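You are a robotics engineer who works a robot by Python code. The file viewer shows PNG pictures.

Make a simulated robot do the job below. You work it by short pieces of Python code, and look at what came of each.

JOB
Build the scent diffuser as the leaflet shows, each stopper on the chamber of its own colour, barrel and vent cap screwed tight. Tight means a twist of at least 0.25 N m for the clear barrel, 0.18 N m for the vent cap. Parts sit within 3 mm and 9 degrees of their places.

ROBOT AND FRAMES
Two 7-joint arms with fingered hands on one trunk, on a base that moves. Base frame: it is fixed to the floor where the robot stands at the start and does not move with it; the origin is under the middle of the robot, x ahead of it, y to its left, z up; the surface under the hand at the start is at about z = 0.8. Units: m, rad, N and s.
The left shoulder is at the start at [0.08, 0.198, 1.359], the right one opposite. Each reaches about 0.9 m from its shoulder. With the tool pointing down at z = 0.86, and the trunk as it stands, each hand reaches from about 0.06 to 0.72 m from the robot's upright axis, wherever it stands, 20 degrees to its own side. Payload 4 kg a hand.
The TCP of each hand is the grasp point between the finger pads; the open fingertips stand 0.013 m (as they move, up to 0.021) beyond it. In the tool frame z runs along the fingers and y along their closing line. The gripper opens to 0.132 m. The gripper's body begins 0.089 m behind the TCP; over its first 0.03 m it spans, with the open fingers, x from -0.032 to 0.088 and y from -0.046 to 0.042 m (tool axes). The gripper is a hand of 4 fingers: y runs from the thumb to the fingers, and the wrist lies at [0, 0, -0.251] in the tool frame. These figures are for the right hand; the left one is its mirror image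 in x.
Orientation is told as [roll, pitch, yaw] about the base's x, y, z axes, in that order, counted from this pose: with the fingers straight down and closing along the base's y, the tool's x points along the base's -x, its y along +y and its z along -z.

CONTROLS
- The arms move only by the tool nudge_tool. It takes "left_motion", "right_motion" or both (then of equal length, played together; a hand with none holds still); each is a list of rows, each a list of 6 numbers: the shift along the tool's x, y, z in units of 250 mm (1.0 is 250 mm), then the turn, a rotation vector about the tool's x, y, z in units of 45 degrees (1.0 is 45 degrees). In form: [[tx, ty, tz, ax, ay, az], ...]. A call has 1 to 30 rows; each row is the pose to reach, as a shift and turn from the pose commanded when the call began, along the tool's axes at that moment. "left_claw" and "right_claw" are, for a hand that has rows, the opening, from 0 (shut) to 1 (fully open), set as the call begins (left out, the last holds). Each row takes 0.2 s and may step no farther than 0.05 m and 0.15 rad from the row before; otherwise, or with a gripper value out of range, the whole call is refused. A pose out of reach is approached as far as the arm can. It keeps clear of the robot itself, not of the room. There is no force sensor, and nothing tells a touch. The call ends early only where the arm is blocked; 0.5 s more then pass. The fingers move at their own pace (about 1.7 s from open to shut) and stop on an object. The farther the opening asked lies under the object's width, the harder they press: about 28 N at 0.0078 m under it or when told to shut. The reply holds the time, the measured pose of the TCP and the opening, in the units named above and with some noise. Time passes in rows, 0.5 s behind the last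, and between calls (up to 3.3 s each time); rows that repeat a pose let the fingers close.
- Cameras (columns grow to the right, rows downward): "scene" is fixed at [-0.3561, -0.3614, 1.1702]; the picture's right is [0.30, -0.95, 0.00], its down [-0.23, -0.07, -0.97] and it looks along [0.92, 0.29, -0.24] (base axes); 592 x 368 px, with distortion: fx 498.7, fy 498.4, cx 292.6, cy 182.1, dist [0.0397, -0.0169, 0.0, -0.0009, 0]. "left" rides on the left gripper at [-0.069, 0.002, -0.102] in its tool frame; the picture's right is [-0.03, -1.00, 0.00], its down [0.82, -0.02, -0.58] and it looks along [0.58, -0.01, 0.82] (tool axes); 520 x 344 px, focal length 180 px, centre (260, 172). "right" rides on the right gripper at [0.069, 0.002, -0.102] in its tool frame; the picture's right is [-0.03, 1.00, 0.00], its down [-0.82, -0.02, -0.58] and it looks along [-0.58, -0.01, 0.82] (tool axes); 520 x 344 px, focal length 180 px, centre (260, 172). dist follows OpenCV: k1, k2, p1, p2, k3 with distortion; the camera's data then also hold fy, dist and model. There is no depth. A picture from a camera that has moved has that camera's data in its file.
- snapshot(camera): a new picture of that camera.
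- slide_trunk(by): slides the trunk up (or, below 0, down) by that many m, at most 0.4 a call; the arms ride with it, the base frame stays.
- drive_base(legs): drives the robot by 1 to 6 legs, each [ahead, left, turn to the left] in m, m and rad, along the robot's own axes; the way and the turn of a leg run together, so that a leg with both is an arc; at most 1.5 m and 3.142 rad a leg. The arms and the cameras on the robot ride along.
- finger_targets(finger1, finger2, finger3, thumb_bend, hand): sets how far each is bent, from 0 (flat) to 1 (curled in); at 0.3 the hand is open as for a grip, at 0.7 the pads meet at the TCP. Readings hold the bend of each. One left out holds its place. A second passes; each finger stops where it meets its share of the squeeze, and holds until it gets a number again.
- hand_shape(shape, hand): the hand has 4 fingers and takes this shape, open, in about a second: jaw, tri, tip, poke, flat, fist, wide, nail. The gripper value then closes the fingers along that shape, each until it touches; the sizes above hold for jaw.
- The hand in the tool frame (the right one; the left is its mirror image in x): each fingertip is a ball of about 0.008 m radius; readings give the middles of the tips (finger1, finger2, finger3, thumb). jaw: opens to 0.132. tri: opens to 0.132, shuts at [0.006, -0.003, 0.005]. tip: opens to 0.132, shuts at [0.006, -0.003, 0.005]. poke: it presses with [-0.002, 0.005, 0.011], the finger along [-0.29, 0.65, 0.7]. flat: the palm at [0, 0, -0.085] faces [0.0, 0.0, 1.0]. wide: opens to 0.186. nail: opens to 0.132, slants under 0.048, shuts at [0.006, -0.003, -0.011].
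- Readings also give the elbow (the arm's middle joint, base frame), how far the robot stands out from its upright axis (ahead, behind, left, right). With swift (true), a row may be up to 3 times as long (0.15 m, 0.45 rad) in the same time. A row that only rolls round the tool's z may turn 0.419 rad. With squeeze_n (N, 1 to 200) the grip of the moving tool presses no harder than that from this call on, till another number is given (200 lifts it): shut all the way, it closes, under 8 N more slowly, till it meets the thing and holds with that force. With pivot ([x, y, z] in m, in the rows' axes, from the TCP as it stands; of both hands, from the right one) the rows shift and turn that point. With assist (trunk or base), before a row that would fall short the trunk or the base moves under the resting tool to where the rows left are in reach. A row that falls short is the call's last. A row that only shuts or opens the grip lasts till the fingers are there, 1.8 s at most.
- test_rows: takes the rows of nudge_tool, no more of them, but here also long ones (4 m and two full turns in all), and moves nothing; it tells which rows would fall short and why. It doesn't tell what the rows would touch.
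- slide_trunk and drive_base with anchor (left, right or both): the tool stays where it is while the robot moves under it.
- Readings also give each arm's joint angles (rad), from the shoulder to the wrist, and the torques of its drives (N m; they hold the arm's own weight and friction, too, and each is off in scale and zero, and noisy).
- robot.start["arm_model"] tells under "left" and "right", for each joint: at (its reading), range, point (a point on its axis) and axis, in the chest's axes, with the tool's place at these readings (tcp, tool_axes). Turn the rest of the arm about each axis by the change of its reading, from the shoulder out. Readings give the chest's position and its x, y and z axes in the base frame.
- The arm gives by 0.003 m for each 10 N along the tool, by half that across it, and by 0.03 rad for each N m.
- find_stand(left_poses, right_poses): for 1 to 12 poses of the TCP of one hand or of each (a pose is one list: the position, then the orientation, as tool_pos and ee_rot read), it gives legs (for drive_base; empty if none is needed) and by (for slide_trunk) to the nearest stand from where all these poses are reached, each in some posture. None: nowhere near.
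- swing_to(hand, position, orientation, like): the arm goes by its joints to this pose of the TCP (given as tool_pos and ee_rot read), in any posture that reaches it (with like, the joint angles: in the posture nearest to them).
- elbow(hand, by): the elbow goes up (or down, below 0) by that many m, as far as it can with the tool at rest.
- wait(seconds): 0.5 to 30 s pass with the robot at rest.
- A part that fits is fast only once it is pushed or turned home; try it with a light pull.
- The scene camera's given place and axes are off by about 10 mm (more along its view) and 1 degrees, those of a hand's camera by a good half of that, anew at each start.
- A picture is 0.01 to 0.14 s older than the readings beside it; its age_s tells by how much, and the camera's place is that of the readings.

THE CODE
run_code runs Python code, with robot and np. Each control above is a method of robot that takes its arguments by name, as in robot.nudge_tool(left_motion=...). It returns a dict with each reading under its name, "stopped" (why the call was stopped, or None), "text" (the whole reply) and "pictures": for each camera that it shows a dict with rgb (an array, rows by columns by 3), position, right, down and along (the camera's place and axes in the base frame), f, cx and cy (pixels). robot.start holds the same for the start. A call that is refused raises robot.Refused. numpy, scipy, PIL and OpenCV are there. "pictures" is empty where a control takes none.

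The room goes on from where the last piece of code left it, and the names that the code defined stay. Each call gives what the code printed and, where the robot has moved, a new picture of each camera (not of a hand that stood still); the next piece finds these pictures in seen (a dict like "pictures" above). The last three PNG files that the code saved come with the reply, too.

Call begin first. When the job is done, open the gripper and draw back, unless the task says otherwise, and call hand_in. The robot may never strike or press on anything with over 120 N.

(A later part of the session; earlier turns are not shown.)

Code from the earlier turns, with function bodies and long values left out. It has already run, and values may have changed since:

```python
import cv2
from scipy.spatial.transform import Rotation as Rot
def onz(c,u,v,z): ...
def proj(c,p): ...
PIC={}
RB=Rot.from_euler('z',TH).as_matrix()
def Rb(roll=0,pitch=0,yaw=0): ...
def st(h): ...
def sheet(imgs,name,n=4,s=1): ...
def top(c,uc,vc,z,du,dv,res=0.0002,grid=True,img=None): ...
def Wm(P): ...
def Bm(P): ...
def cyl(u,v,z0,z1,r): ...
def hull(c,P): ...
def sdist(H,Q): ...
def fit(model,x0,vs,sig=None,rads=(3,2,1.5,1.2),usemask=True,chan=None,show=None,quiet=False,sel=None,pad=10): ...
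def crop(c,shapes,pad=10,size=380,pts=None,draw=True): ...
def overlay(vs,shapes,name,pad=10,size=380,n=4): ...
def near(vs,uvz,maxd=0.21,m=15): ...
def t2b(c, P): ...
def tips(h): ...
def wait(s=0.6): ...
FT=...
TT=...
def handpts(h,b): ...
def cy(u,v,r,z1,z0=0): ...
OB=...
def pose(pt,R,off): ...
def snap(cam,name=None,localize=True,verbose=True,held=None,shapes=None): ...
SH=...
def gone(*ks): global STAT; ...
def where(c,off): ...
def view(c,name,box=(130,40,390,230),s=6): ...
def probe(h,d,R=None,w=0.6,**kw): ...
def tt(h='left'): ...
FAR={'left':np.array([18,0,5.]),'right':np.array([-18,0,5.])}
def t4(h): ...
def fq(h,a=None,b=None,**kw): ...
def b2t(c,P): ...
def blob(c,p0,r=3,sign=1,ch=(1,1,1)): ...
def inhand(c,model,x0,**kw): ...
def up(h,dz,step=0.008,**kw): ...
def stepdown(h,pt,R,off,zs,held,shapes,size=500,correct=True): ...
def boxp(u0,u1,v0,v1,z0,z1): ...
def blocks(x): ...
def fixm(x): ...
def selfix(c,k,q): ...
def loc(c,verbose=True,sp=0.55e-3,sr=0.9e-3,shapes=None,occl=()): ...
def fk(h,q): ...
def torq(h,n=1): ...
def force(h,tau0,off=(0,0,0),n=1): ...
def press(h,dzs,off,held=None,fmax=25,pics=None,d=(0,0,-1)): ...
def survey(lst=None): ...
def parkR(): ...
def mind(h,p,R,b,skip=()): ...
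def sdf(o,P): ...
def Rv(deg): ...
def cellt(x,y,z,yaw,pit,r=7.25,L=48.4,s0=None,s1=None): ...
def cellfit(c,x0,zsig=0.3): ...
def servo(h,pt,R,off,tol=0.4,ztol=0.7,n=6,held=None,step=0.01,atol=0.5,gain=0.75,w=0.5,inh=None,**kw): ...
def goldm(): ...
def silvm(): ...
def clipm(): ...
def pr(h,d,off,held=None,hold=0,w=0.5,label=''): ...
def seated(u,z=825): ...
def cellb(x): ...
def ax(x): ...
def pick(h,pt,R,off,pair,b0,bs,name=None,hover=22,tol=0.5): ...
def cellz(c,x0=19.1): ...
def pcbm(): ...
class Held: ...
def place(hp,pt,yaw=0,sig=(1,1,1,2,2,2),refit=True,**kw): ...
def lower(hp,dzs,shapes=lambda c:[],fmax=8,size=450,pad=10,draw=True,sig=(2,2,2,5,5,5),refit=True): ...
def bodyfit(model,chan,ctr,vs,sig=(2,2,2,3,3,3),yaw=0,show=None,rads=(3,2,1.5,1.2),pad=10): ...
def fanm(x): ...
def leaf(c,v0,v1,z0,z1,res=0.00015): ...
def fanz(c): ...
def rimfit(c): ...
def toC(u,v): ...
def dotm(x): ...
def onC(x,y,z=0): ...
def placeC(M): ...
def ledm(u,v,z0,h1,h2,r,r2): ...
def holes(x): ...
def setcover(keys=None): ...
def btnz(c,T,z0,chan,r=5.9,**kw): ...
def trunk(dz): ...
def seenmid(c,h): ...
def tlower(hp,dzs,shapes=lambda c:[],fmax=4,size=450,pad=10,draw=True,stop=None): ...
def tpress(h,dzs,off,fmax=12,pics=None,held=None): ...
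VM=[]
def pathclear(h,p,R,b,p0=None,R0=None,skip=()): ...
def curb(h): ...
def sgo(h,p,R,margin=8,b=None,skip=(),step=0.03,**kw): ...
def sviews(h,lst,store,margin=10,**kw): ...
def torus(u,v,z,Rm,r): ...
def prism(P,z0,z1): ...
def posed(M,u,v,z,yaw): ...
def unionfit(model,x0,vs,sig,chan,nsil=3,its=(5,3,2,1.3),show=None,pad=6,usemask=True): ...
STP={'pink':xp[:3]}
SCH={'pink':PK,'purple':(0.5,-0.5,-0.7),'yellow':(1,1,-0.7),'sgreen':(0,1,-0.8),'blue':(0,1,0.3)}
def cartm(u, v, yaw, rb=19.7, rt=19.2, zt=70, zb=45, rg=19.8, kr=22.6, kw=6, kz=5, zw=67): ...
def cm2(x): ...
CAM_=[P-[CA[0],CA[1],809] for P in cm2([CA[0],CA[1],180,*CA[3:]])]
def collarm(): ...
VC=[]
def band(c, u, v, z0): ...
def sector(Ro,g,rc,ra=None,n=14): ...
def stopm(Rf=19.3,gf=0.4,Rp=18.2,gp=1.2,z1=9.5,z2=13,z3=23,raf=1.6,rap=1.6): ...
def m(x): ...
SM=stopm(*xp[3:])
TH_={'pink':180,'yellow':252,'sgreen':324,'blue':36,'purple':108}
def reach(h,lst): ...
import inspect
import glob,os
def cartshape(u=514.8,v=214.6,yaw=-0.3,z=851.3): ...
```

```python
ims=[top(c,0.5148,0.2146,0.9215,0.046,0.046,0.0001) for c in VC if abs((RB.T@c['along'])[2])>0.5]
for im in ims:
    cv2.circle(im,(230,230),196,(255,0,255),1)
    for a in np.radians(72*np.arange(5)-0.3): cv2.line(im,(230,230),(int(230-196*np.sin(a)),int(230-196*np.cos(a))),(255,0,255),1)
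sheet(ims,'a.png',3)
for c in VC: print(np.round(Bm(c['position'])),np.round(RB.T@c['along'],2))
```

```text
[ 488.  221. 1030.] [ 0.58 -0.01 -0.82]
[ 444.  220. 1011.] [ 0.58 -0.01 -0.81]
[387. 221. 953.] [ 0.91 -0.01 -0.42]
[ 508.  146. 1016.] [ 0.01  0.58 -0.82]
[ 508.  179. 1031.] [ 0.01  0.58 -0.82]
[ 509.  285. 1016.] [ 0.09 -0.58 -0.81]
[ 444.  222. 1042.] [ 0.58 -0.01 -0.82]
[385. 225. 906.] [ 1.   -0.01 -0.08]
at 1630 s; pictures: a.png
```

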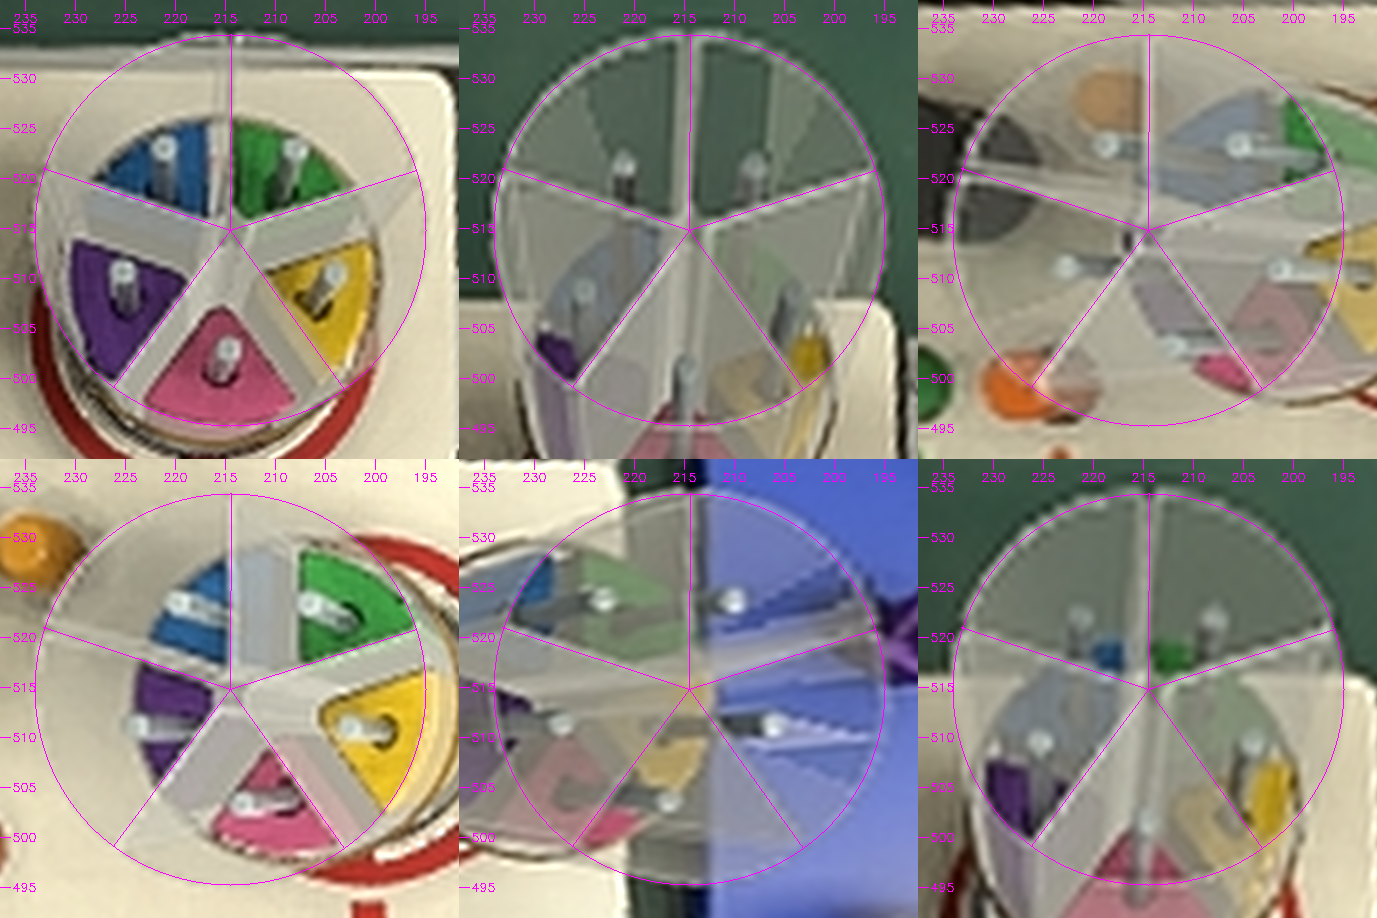

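```python
h='right'
def bb(far,near=0): return [near,far,far,near]
for k,ys in [('purple',[-80.5,99.5,-60,120]),('blue',[141.6,-38.4,125,-50]),('pink',[-91,-79,89,101]),('sgreen',[-51,129,-33,147]),('yellow',[-15,165,0])]:
    for Y in ys:
        p,R=pose((*STP[k][:2],829.3),Rb(0,0,Y),FAR[h])
        print(k,Y,'psi',round((Y+90-STP[k][2]+90)%180-90),mind(h,p,R,bb(0.64),skip=(k,k+'k','mat')),'place yaw',round((Y+TH_[k]-STP[k][2]+100)%360-100))
k='purple'; Y=-80.5
fq(h,a=0,b=0.63)
p,R=pose((*STP[k][:2],829.3+35),Rb(0,0,Y),FAR[h])
r=sgo(h,p,R,margin=10); st(h); wait(0.6)
c=snap(h,'st0')
x=unionfit(lambda x:posed(SM,x[0],x[1],809,x[2]),STP[k],[c],[2,2,5],SCH[k],show='a.png')
```

```text
purple -80.5 psi 90 (9.5, 'cart', 'body') place yaw 108
purple 99.5 psi 90 (24.1, 'pink', 'f2m') place yaw -72
purple -60 psi -70 (5.4, 'cart', 'body') place yaw 128
purple 120 psi -70 (27.4, 'pink', 'f2m') place yaw -52
blue 141.6 psi 36 (12.6, 'cap', 'thd') place yaw -18
blue -38.4 psi 36 (14.6, 'cap', 'f2m') place yaw 162
blue 125 psi 19 (9.3, 'cap', 'thd') place yaw -35
blue -50 psi 24 (10.8, 'cap', 'f2m') place yaw 150
pink -91 psi -12 (17.0, 'cart', 'body') place yaw 78
pink -79 psi 0 (22.1, 'fixR', 'f1d') place yaw 90
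pink 89 psi -12 (12.8, 'yellowk', 'thd') place yaw 258
pink 101 psi 0 (10.4, 'yellowk', 'thd') place yaw -90
sgreen -51 psi 36 (0.8, 'railB', 'f3d') place yaw 90
sgreen 129 psi 36 (-7.3, 'barrel', 'thp') place yaw -90
sgreen -33 psi 54 (-2.0, 'railB', 'f3nail') place yaw 108
sgreen 147 psi 54 (-2.0, 'railB', 'f2nail') place yaw -72
yellow -15 psi 0 (6.2, 'cov', 'f1d') place yaw 162
yellow 165 psi 0 (7.3, 'barrel', 'f1p') place yaw -18
yellow 0 psi 15 (3.4, 'cov', 'f1nail') place yaw 177
    [0.0, 0.27, 0.27, 0.0] [[17.9, 104.1, -14.3], [-18.0, 78.2, 3.7], [-18.6, -77.9, 2.5], [17.9, -99.1, -11.3]] gaps near 187.2 far 140.1
right uvz [0.5296 0.1085 0.8699] rpy [ -0.6   0.1 -80.5] w 0.1878 err mm [ 1.3 -1.5  0.6] deg [-0.   0.6  0. ] q [-0.23  0.01  0.26  1.54  2.32  2.28  2.37]
loc right pts 33 / 39 edges 37 / 47 shift [-0.7  0.2 -0.3] [ 0.1 -0.5  0.1]
fit [531.7   91.8  -82.17] n 51 med 0.19
at 1635 s; pictures: scene, right, a.png
```

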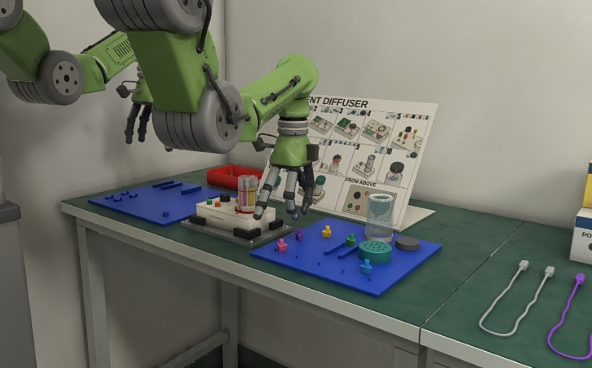

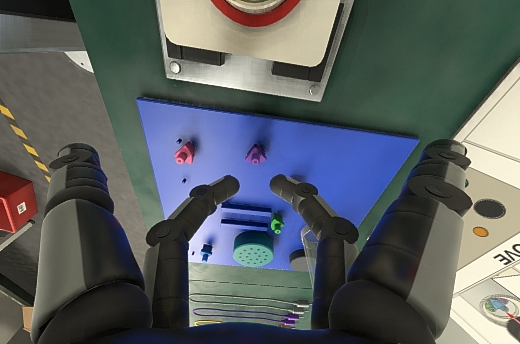

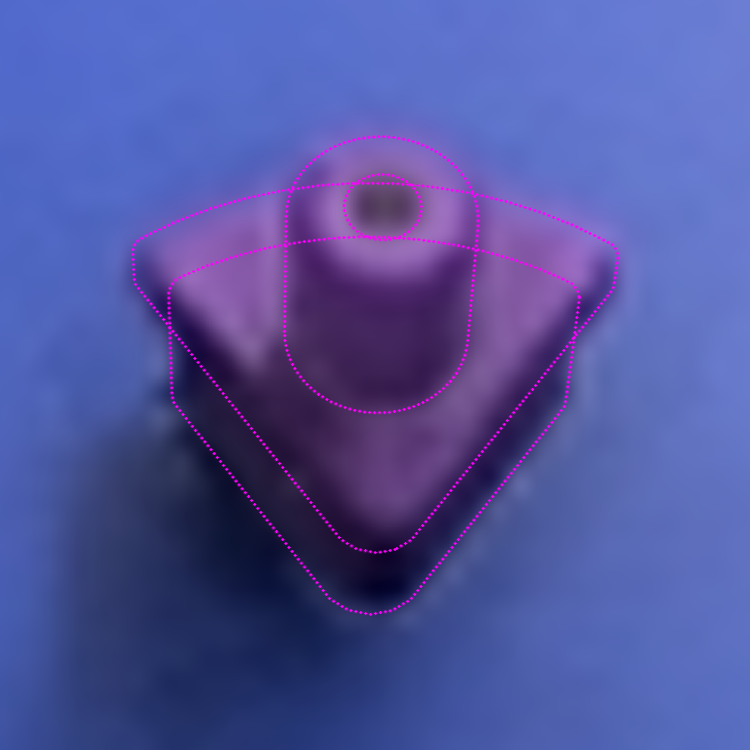

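```python
OB['cart']=cy(514.8,214.6,21,935)
V10=[c]
up(h,60,step=0.03)
k='purple'; Y=99.5
p,R=pose((*STP[k][:2],829.3+95),Rb(0,0,10),FAR[h]); r=sgo(h,p,R,margin=10); wait(0.6); V10.append(snap(h))
p,R=pose((*STP[k][:2],829.3+95),Rb(0,0,Y),FAR[h]); r=sgo(h,p,R,margin=10)
p,R=pose((*STP[k][:2],829.3+25),Rb(0,0,Y),FAR[h]); r=sgo(h,p,R,margin=10); st(h); wait(0.6)
c=snap(h); V10.append(c); t4(h)
x=unionfit(lambda x:posed(SM,x[0],x[1],809,x[2]),STP[k],[c],[2,2,5],SCH[k])
x=unionfit(lambda x:posed(SM,x[0],x[1],809,x[2]),STP[k],V10+near(VM,(*STP[k][:2],820))[:3],[2,2,5],SCH[k],show='a.png')
print(seenmid(c,h))
```

```text
loc right pts 156 / 183 edges 350 / 417 shift [ 0.2 -0.2 -0.3] [-0.9  0.2 -0.2]
right uvz [0.5328 0.0741 0.859 ] rpy [ 0.2 -0.1 99.6] w 0.1926 err mm [-1.5 -0.4 -0.3] deg [0.1 0.2 0.1] q [-0.14 -0.24  0.75  1.15  2.46  2.04 -0.72]
loc right pts 2 / 4 edges 113 / 131 shift [0.1 1.  0.2] [-0.2  0.1 -0.2]
    [0.0, 0.63, 0.63, 0.2] [[18.6, 105.5, -13.9], [-17.9, 19.4, 4.8], [-18.1, -18.5, 5.4], [18.5, -102.2, -12.2]] gaps near 191.7 far 21.9
fit [530.97  92.2  -88.49] n 37 med 0.27
fit [531.26  92.27 -78.41] n 279 med 0.33
tips seen [[-17.9, 20.1, 4.8], [-18.5, -18.4, 5.4]]
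[-18.       0.8374   5.    ]
at 1646 s; pictures: scene, right, a.png
```

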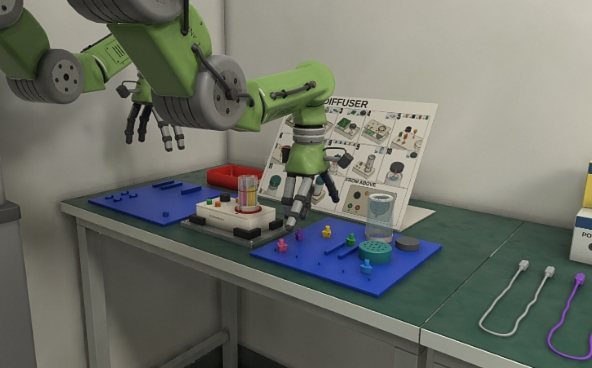

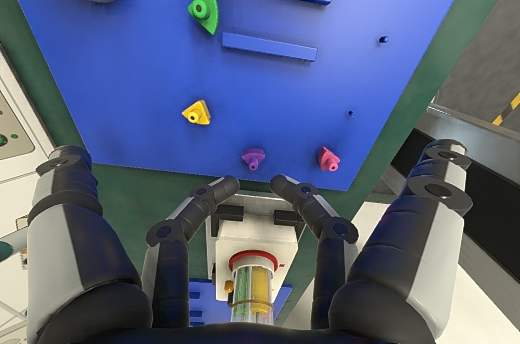

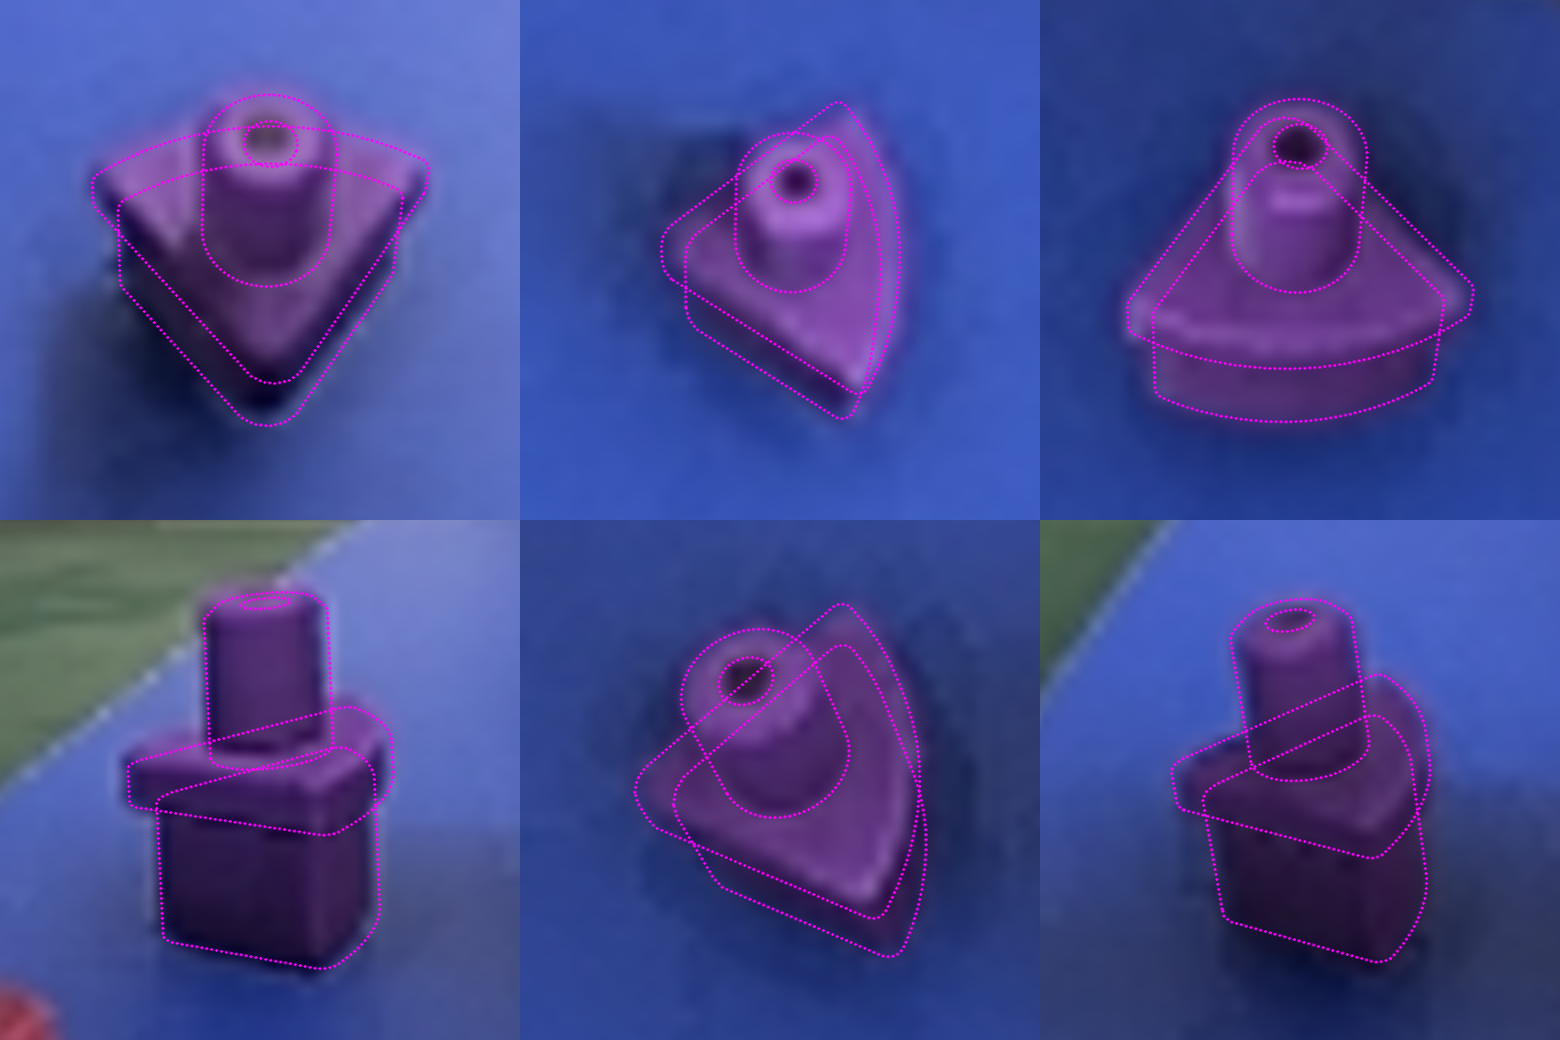

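```python
STP['purple']=np.array([531.28,92.26,-79.5]); OFF=np.array([-18,0.84,5.])
R=Rb(0,0,Y); pt=(*STP[k][:2],829.3)
fq(h,b=0.645)
c=servo(h,(pt[0],pt[1],pt[2]+10),R,OFF,tol=0.8,ztol=1.0,n=3)
c=servo(h,pt,R,OFF,tol=0.4,ztol=0.5,n=7,gain=0.6,step=0.005); PIC['pre']=c; print(c['good'])
S0=posed(SM,*STP[k][:2],809,STP[k][2])
ims=[crop(c,S0,size=500,pad=14)]
if c['good']:
    hp=Held(h,SM,SCH[k],c,(*STP[k][:2],809),yaw=STP[k][2])
    for b in (0.66,0.67,0.68,0.69,0.70): fq(h,b=b)
    c=snap(h,'grip'); ims.append(crop(c,S0,size=500,pad=14)); print(where(c,OFF))
sheet(ims,'a.png',2)
```

```text
[0.0, 0.64, 0.64, 0.2] [[18.6, 105.5, -13.9], [-18.4, 18.5, 5.0], [-18.6, -17.8, 4.9], [18.5, -102.2, -12.2]] gaps near 191.7 far 20.3
  servo err [0.15 0.22 0.47] [ 0.02 -0.04  0.06]
  servo err [-0.76 -0.87  0.12] [0.1  0.07 0.06]
  servo err [ 0.07 -0.5   0.63] [0.05 0.07 0.05]
  servo err [ 0.44  0.67 -0.08] [0.07 0.03 0.1 ]
  servo err [0.57 0.4  0.29] [0.07 0.04 0.09]
  servo err [0.56 0.4  0.29] [0.07 0.04 0.09]
  servo err [-0.48 -0.72 -0.98] [0.07 0.04 0.06]
  servo err [-0.52  0.59 -0.37] [0.11 0.05 0.07]
False
at 1655 s; pictures: scene, right, a.png
```

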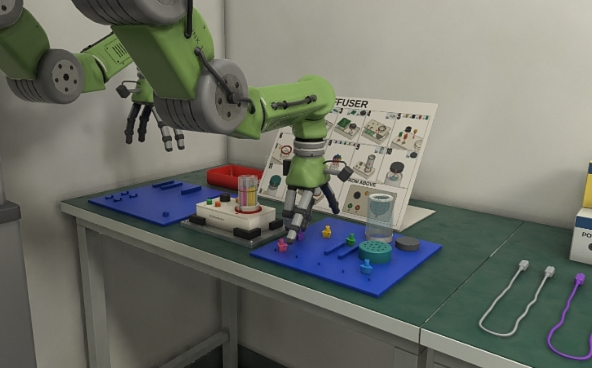

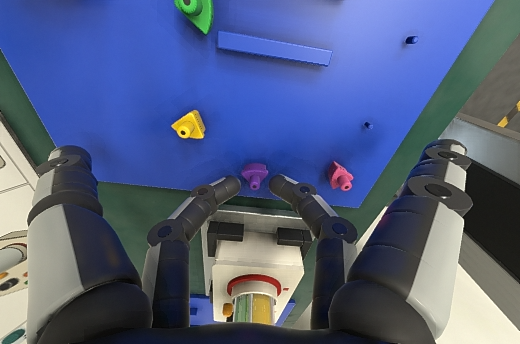

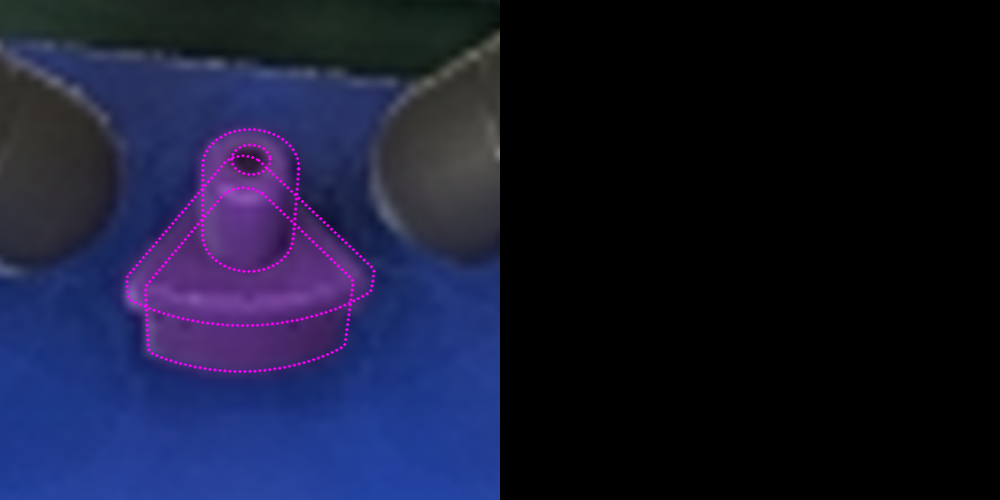

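```python
c=snap(h); print(where(c,OFF)-pt)
hp=Held(h,SM,SCH[k],c,(*STP[k][:2],809),yaw=STP[k][2])
ims=[]
for b in (0.66,0.67,0.68,0.69,0.70): fq(h,b=b)
c=snap(h,'grip'); ims.append(crop(c,S0,size=500,pad=14)); print(where(c,OFF)-pt)
def supdate(hp,c,sig=(0.7,0.7,0.4,3,3,4),its=(2.5,1.5,1.2),apply=True,show=None,others=(),chan=None):
    vs=[c]+list(others)
    mod=lambda x:[t2b(c,P) for P in hp.pts(x)]
    x=np.zeros(6)
    for rad in its:
        cur=mod(x); HH={id(v):[hull(v,P) for P in cur[:3]] for v in vs}
        def sel(v,kk,q):
            g=np.ones(len(q),bool)
            if kk<3:
                for j,H in enumerate(HH[id(v)]):
                    if j!=kk: g&=sdist(H,q)>0.6
            return g
        x=fit(mod,x,vs,sig=sig,chan=chan or hp.chan,rads=(rad,rad),sel=sel,quiet=rad!=its[-1],usemask=False)
    if show: overlay(vs,lambda v:mod(x),show,pad=8)
    if apply: hp.o=hp.o+hp.R@x[:3]; hp.R=hp.R@Rot.from_rotvec(np.radians(x[3:])).as_matrix()
    return x
trunk(4); wait(0.5); c=snap(h,held=hp.mask()); hp.state(c); t4(h)
ims.append(crop(c,[t2b(c,P) for P in hp.pts()],size=500,pad=14))
sheet(ims,'a.png',2,s=1.5)
```

```text
loc right pts 0 / 4 edges 251 / 279 shift [ 0.4  0.1 -0.4] [ 0.3 -0.2 -0.1]
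[-0.5094  0.5767 -0.3553]
    [0.0, 0.66, 0.66, 0.21] [[18.6, 105.5, -13.9], [-17.7, 15.0, 5.5], [-17.8, -13.6, 5.5], [17.9, -102.9, -12.2]] gaps near 192.4 far 12.6
    [0.0, 0.67, 0.67, 0.22] [[18.6, 105.5, -13.9], [-18.5, 13.2, 5.3], [-18.6, -13.3, 5.1], [17.9, -102.9, -12.2]] gaps near 192.4 far 10.5
    [0.0, 0.68, 0.68, 0.22] [[18.6, 105.5, -13.9], [-18.4, 12.0, 5.5], [-17.1, -12.1, 4.9], [17.9, -102.9, -12.2]] gaps near 192.4 far 8.1
    [0.0, 0.69, 0.69, 0.23] [[18.6, 105.5, -13.9], [-17.8, 10.3, 5.6], [-18.3, -10.4, 5.0], [17.9, -102.9, -12.2]] gaps near 192.4 far 4.7
    [0.0, 0.69, 0.68, 0.23] [[18.6, 105.5, -13.9], [-17.5, 10.4, 5.8], [-18.5, -9.0, 5.7], [17.9, -102.9, -12.2]] gaps near 192.4 far 3.4
loc right pts 1 / 3 edges 201 / 217 shift [ 0.6 -0.  -1.1] [ 0.5 -0.3  0.2]
[-0.443   0.5056  0.6117]
loc right pts 0 / 3 edges 214 / 226 shift [ 0.7  0.  -0.3] [ 0.2 -0.1 -0.3]
part at [531.31  91.92 813.31] rot [  0.03  -0.04 -79.51]
    [0.0, 0.69, 0.69, 0.23] [[18.6, 105.5, -13.9], [-17.5, 10.4, 5.8], [-18.5, -9.0, 5.7], [17.9, -102.9, -12.2]] gaps near 192.4 far 3.4
at 1661 s; pictures: scene, right, left, a.png
```

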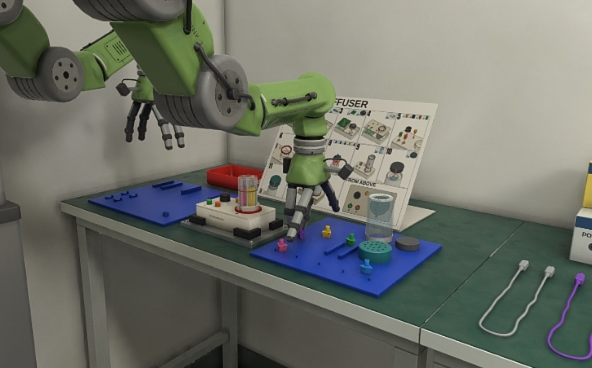

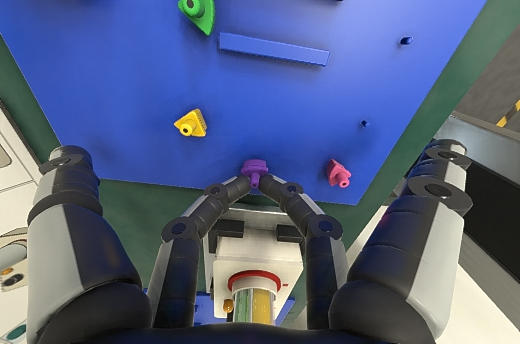

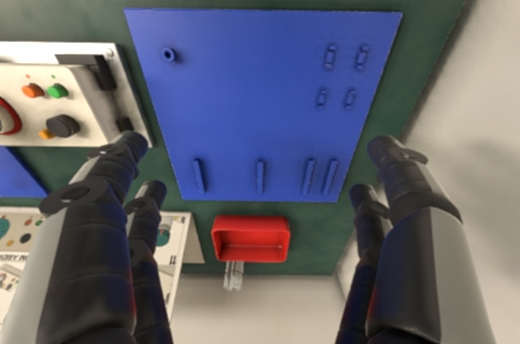

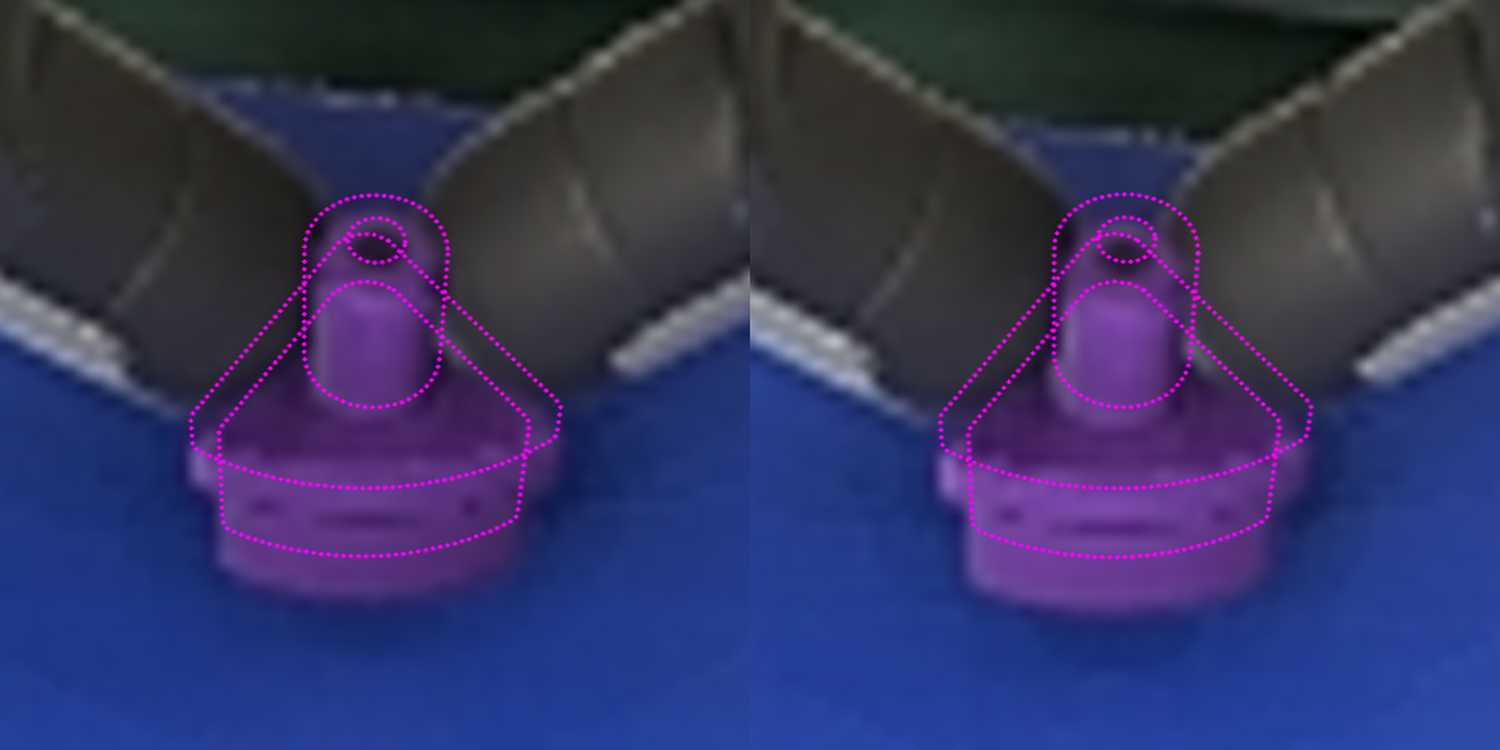

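```python
import copy
h2=copy.deepcopy(hp)
# start from a tilted guess about the pinch line
def tilt(hq,deg,dx=0):
    Q=Rot.from_euler('y',deg,degrees=True).as_matrix(); hq.o=Q@(hq.o-OFF)+OFF+[dx,0,0]; hq.R=Q@hq.R
tilt(h2,8,0.5)
x=supdate(h2,c,sig=(1.5,1,1,6,8,4),its=(4,2.5,1.5,1.2),show='a.png'); h2.state(c); print(h2.o, hp.o)
print(FT,TT)
P,Rr,N=handpts(h,[0,0.69,0.69,0]); print([ (n,np.round(p,1)) for p,n in zip(P,N) if 'nail' in n])
```

```text
fit [ 2.88 -0.06 -1.15 -0.53 -6.4   5.18] n 39 med 0.13
part at [532.35  85.72 812.87] rot [ -1.68 -14.36 -74.12]
[-11.0195   0.4358  25.3804] [-17.305    0.4231  24.9431]
{0: [(68, -57), (91, -33), (103, -13)], 0.15: [(65, -53), (85, -25), (90, -3)], 0.3: [(63, -52), (74, -18), (74.2, 5)], 0.45: [(60, -50), (59, -15), (49.4, 5)], 0.55: [(53, -46), (46, -13), (32.8, 5)], 0.64: [(45, -43), (33, -11), (17.9, 5)], 0.7: [(39, -42), (24, -11), (8, 5)], 20.0: [(63.5, -52.5), (54, -17.5), (33, -9.5)], 21.0: [(61, -51), (49, -18.5), (28, -11)]} {0: [(68, -57), (91, -33), (103, -13)], 0.15: [(65, -53), (85, -25), (90, -3)], 0.3: [(63, -52), (74, -18), (74.2, 5)], 0.45: [(57, -52), (57, -17), (49.4, 5)], 0.55: [(52, -48), (42, -15), (32.8, 5)], 0.64: [(46, -44), (29, -14), (17.9, 5)], 0.7: [(42, -42), (20, -13), (8, 5)], 20.0: [(63.5, -52.5), (54, -17.5), (33, -9.5)], 21.0: [(61, -51), (49, -18.5), (28, -11)]}
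[('f1nail', array([ 18. , 111.2, -10.9])), ('f2nail', array([-18. ,   9.7,  13.5])), ('f3nail', array([-18. ,  -9.7,  13.5])), ('thnail', array([  18. , -111.2,  -10.9]))]
at 1661 s; pictures: a.png
```

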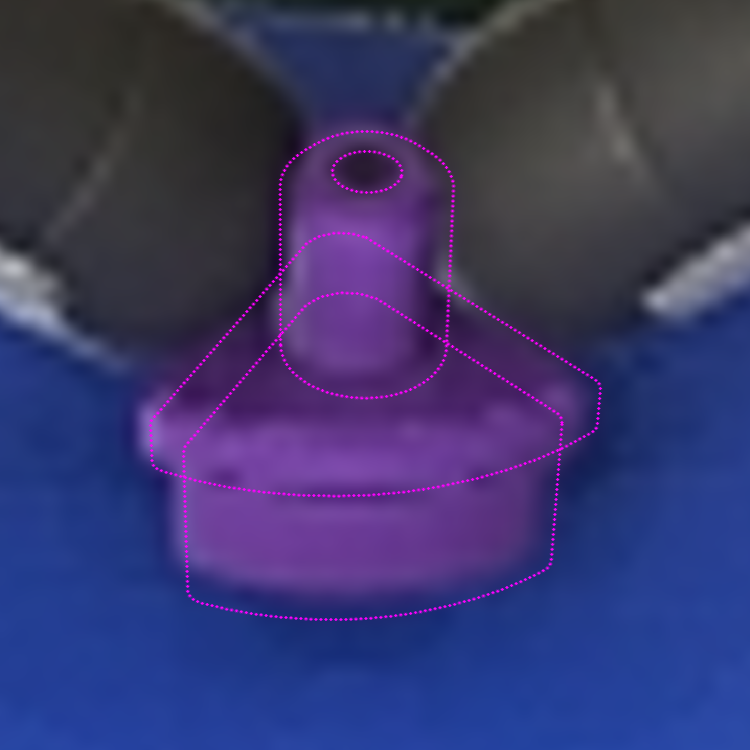

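```python
view(c,'b.png',box=(205,145,305,205),s=14)
trunk(-3.5); wait(0.5); ims=[]
c=snap(h,verbose=False); ims.append(crop(c,S0,size=500,pad=14)); print(where(c,OFF)-pt)
for b in (0.685,0.678,0.67,0.66,0.645):
    fq(h,b=b); c=snap(h,verbose=False); ims.append(crop(c,S0,size=500,pad=14)); print(where(c,OFF)-pt)
sheet(ims,'a.png',3)
```

```text
[-0.5807  0.6136  0.5904]
    [0.0, 0.68, 0.68, 0.22] [[18.6, 105.5, -13.9], [-18.0, 12.0, 5.0], [-18.1, -12.0, 4.8], [17.9, -102.9, -12.2]] gaps near 192.4 far 8.0
[-0.6848  0.5747  0.0826]
    [0.0, 0.67, 0.67, 0.22] [[18.6, 105.5, -13.9], [-17.1, 13.1, 5.1], [-18.3, -12.9, 5.1], [17.9, -102.9, -12.2]] gaps near 192.4 far 10.0
[-0.6319  0.5361  0.0816]
    [0.0, 0.67, 0.67, 0.22] [[18.6, 105.5, -13.9], [-17.1, 13.1, 5.1], [-18.3, -12.9, 5.1], [17.9, -102.9, -12.2]] gaps near 192.4 far 10.0
[-0.63    0.54    0.0941]
    [0.0, 0.66, 0.66, 0.22] [[18.6, 105.5, -13.9], [-17.6, 15.1, 5.3], [-17.9, -14.3, 5.2], [17.9, -102.9, -12.2]] gaps near 192.4 far 13.4
[-0.6329  0.5347  0.0984]
    [0.0, 0.64, 0.64, 0.21] [[18.6, 105.5, -13.9], [-17.7, 18.7, 4.8], [-17.8, -16.9, 4.6], [17.9, -102.9, -12.2]] gaps near 192.4 far 19.6
[-0.6654  0.5372  0.1063]
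at 1667 s; pictures: scene, right, left, b.png, a.png
```

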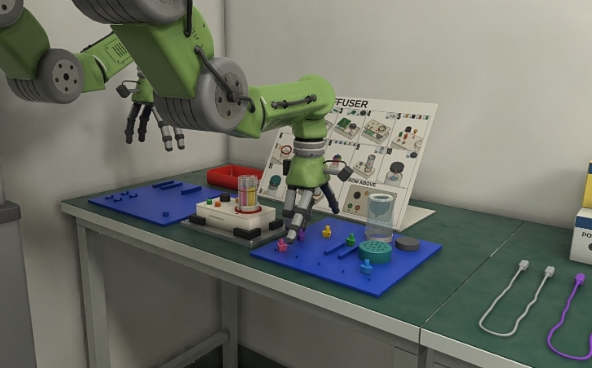

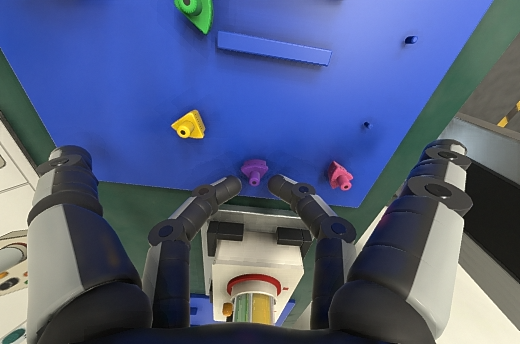

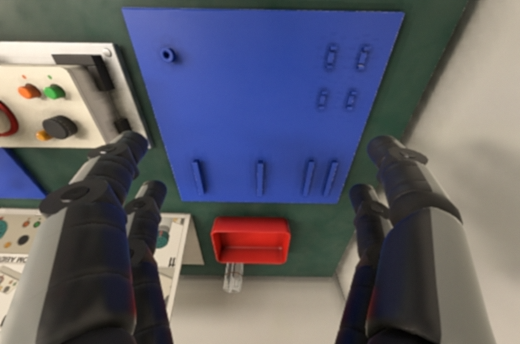

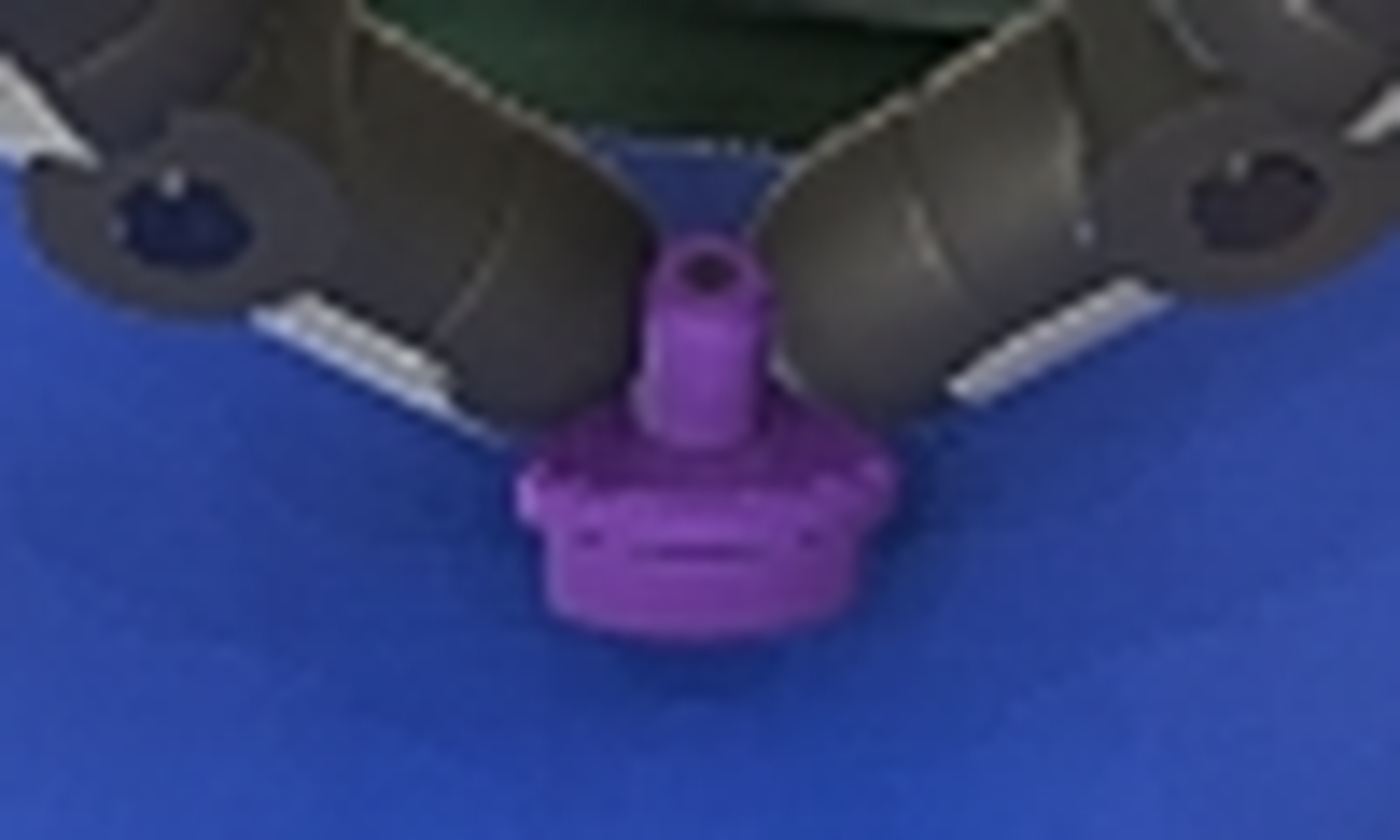

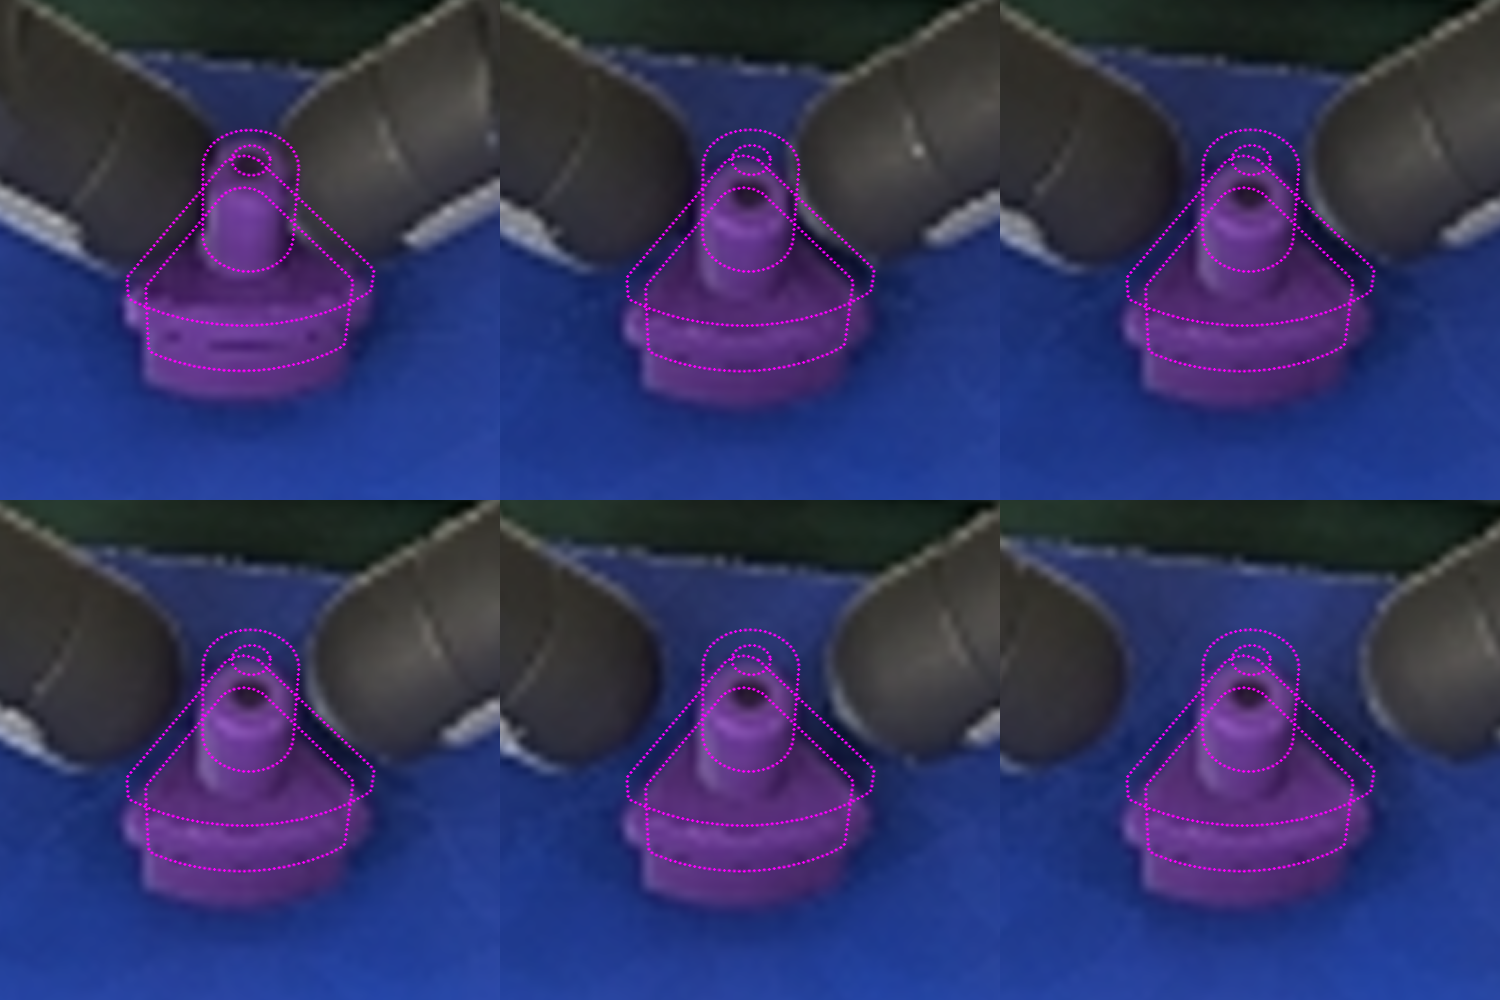

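```python
gone('purple'); OB['purple']=cy(531.5,88.5,11,821.5)
c=snap(h)
x=unionfit(lambda x:posed(SM,x[0],x[1],809,x[2]),[531.7,88.6,-80],[c],[2,2,2],SCH[k],its=(3,2,1.3))
def holepos(c,p,z):
    q=blob(c,proj(c,Wm((p[0],p[1],z))),2,-1); return Bm(onz(c,*q,Wm((0,0,z))[2]))
print(holepos(c,x,831.8), holepos(PIC['pre'],STP[k],831.8), STP[k])
d=holepos(c,x,831.8)-holepos(PIC['pre'],STP[k],831.8)
STP[k][:2]+=d[:2]; print(STP[k])
S0=posed(SM,*STP[k][:2],809,STP[k][2]); pt=(*STP[k][:2],831.2)
SH[k]=None; SH.pop(k)
c=servo(h,pt,R,OFF,tol=0.45,ztol=0.45,n=9,gain=0.5,step=0.005); print(c['good'])
sheet([crop(c,S0,size=600,pad=14)],'a.png',1)
```

```text
loc right pts 1 / 4 edges 248 / 270 shift [-0.6 -0.3 -0.9] [ 0.6  0.3 -0.3]
fit [532.21  88.36 -78.03] n 40 med 0.41
[531.5339  88.5161 831.8   ] [531.0461  91.9207 831.8   ] [531.28  92.26 -79.5 ]
[531.7679  88.8554 -79.5   ]
  servo err [-0.73  0.61 -0.15] [0.07 0.05 0.04]
  servo err [-0.73  0.59 -0.16] [0.07 0.05 0.04]
  servo err [ 0.75 -0.    0.34] [ 0.05 -0.03  0.06]
  servo err [ 0.05 -0.87  0.71] [ 0.05 -0.07  0.05]
  servo err [-0.49 -0.35  0.08] [ 0.04 -0.03  0.05]
  servo err [-0.14  0.78  0.55] [ 0.04 -0.12  0.04]
  servo err [-0.15  0.77  0.53] [ 0.04 -0.12  0.03]
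  servo err [ 0.47 -0.4   0.04] [-0.   -0.07  0.01]
  servo err [ 0.49 -0.4   0.03] [ 0.   -0.07  0.  ]
False
at 1676 s; pictures: scene, right, a.png
```

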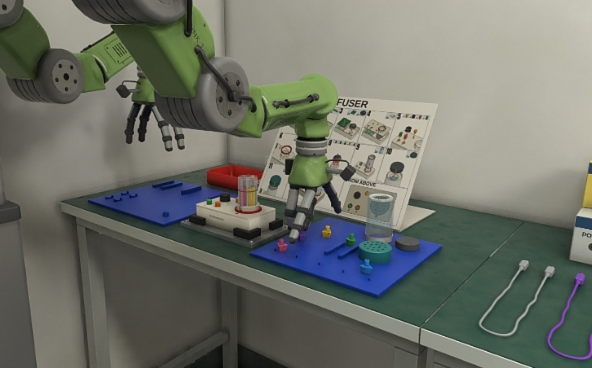

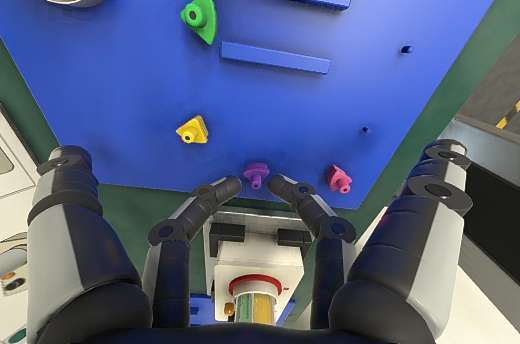

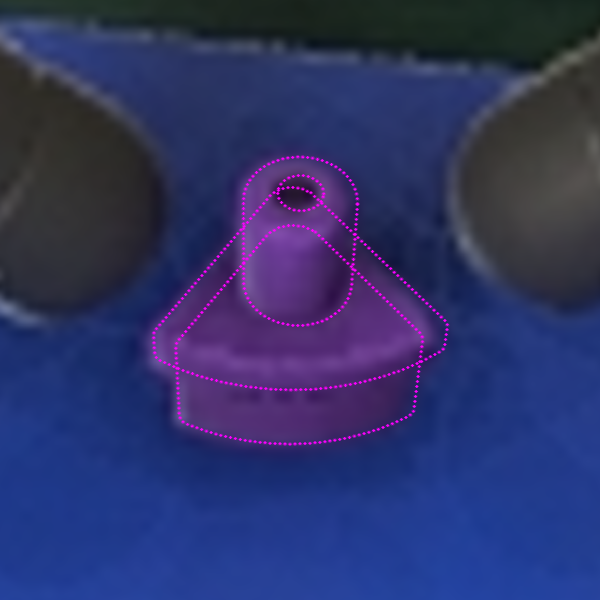

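```python
c=snap(h,verbose=False)
hp=Held(h,SM,SCH[k],c,(*STP[k][:2],809),yaw=STP[k][2])
ims=[]
for b in (0.66,0.67,0.678,0.684,0.69):
    fq(h,b=b); c=snap(h,verbose=False); ims.append(crop(c,S0,size=500,pad=10)); print(np.round(where(c,OFF)-pt,2),np.round(holepos(c,STP[k],831.8),2))
trunk(4); wait(0.5); c=snap(h,held=hp.mask()); hp.state(c)
ims.append(crop(c,[t2b(c,P) for P in hp.pts()],size=500,pad=10))
sheet(ims,'a.png',3)
```

```text
[0.0, 0.66, 0.66, 0.21] [[18.6, 105.5, -13.9], [-17.5, 15.2, 5.2], [-17.9, -14.4, 4.7], [17.9, -102.9, -12.2]] gaps near 192.4 far 13.6
[ 0.51 -0.41 -0.  ] [531.33  88.48 831.8 ]
    [0.0, 0.67, 0.67, 0.22] [[18.6, 105.5, -13.9], [-18.3, 12.7, 4.9], [-18.2, -13.1, 5.1], [17.9, -102.9, -12.2]] gaps near 192.4 far 9.8
[ 0.53 -0.4  -0.01] [531.77  88.38 831.8 ]
    [0.0, 0.67, 0.67, 0.22] [[18.6, 105.5, -13.9], [-18.3, 12.7, 4.9], [-18.2, -13.1, 5.1], [17.9, -102.9, -12.2]] gaps near 192.4 far 9.8
[ 0.53 -0.4  -0.01] [531.78  88.36 831.8 ]
    [0.0, 0.68, 0.68, 0.22] [[18.6, 105.5, -13.9], [-17.6, 13.0, 5.0], [-18.0, -10.7, 5.1], [17.9, -102.9, -12.2]] gaps near 192.4 far 7.7
[ 0.56 -0.39  0.04] [532.44  88.24 831.8 ]
    [0.0, 0.69, 0.68, 0.23] [[18.6, 105.5, -13.9], [-18.2, 10.6, 6.1], [-18.3, -10.8, 7.4], [17.9, -102.9, -12.2]] gaps near 192.4 far 5.4
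[ 0.28 -0.37  0.41] [532.63  88.07 831.8 ]
loc right pts 1 / 3 edges 231 / 244 shift [ 0.8  0.5 -0.6] [ 0.2 -0.1 -0.4]
part at [531.86  88.56 812.44] rot [ -0.     0.03 -79.47]
at 1681 s; pictures: scene, right, left, a.png
```

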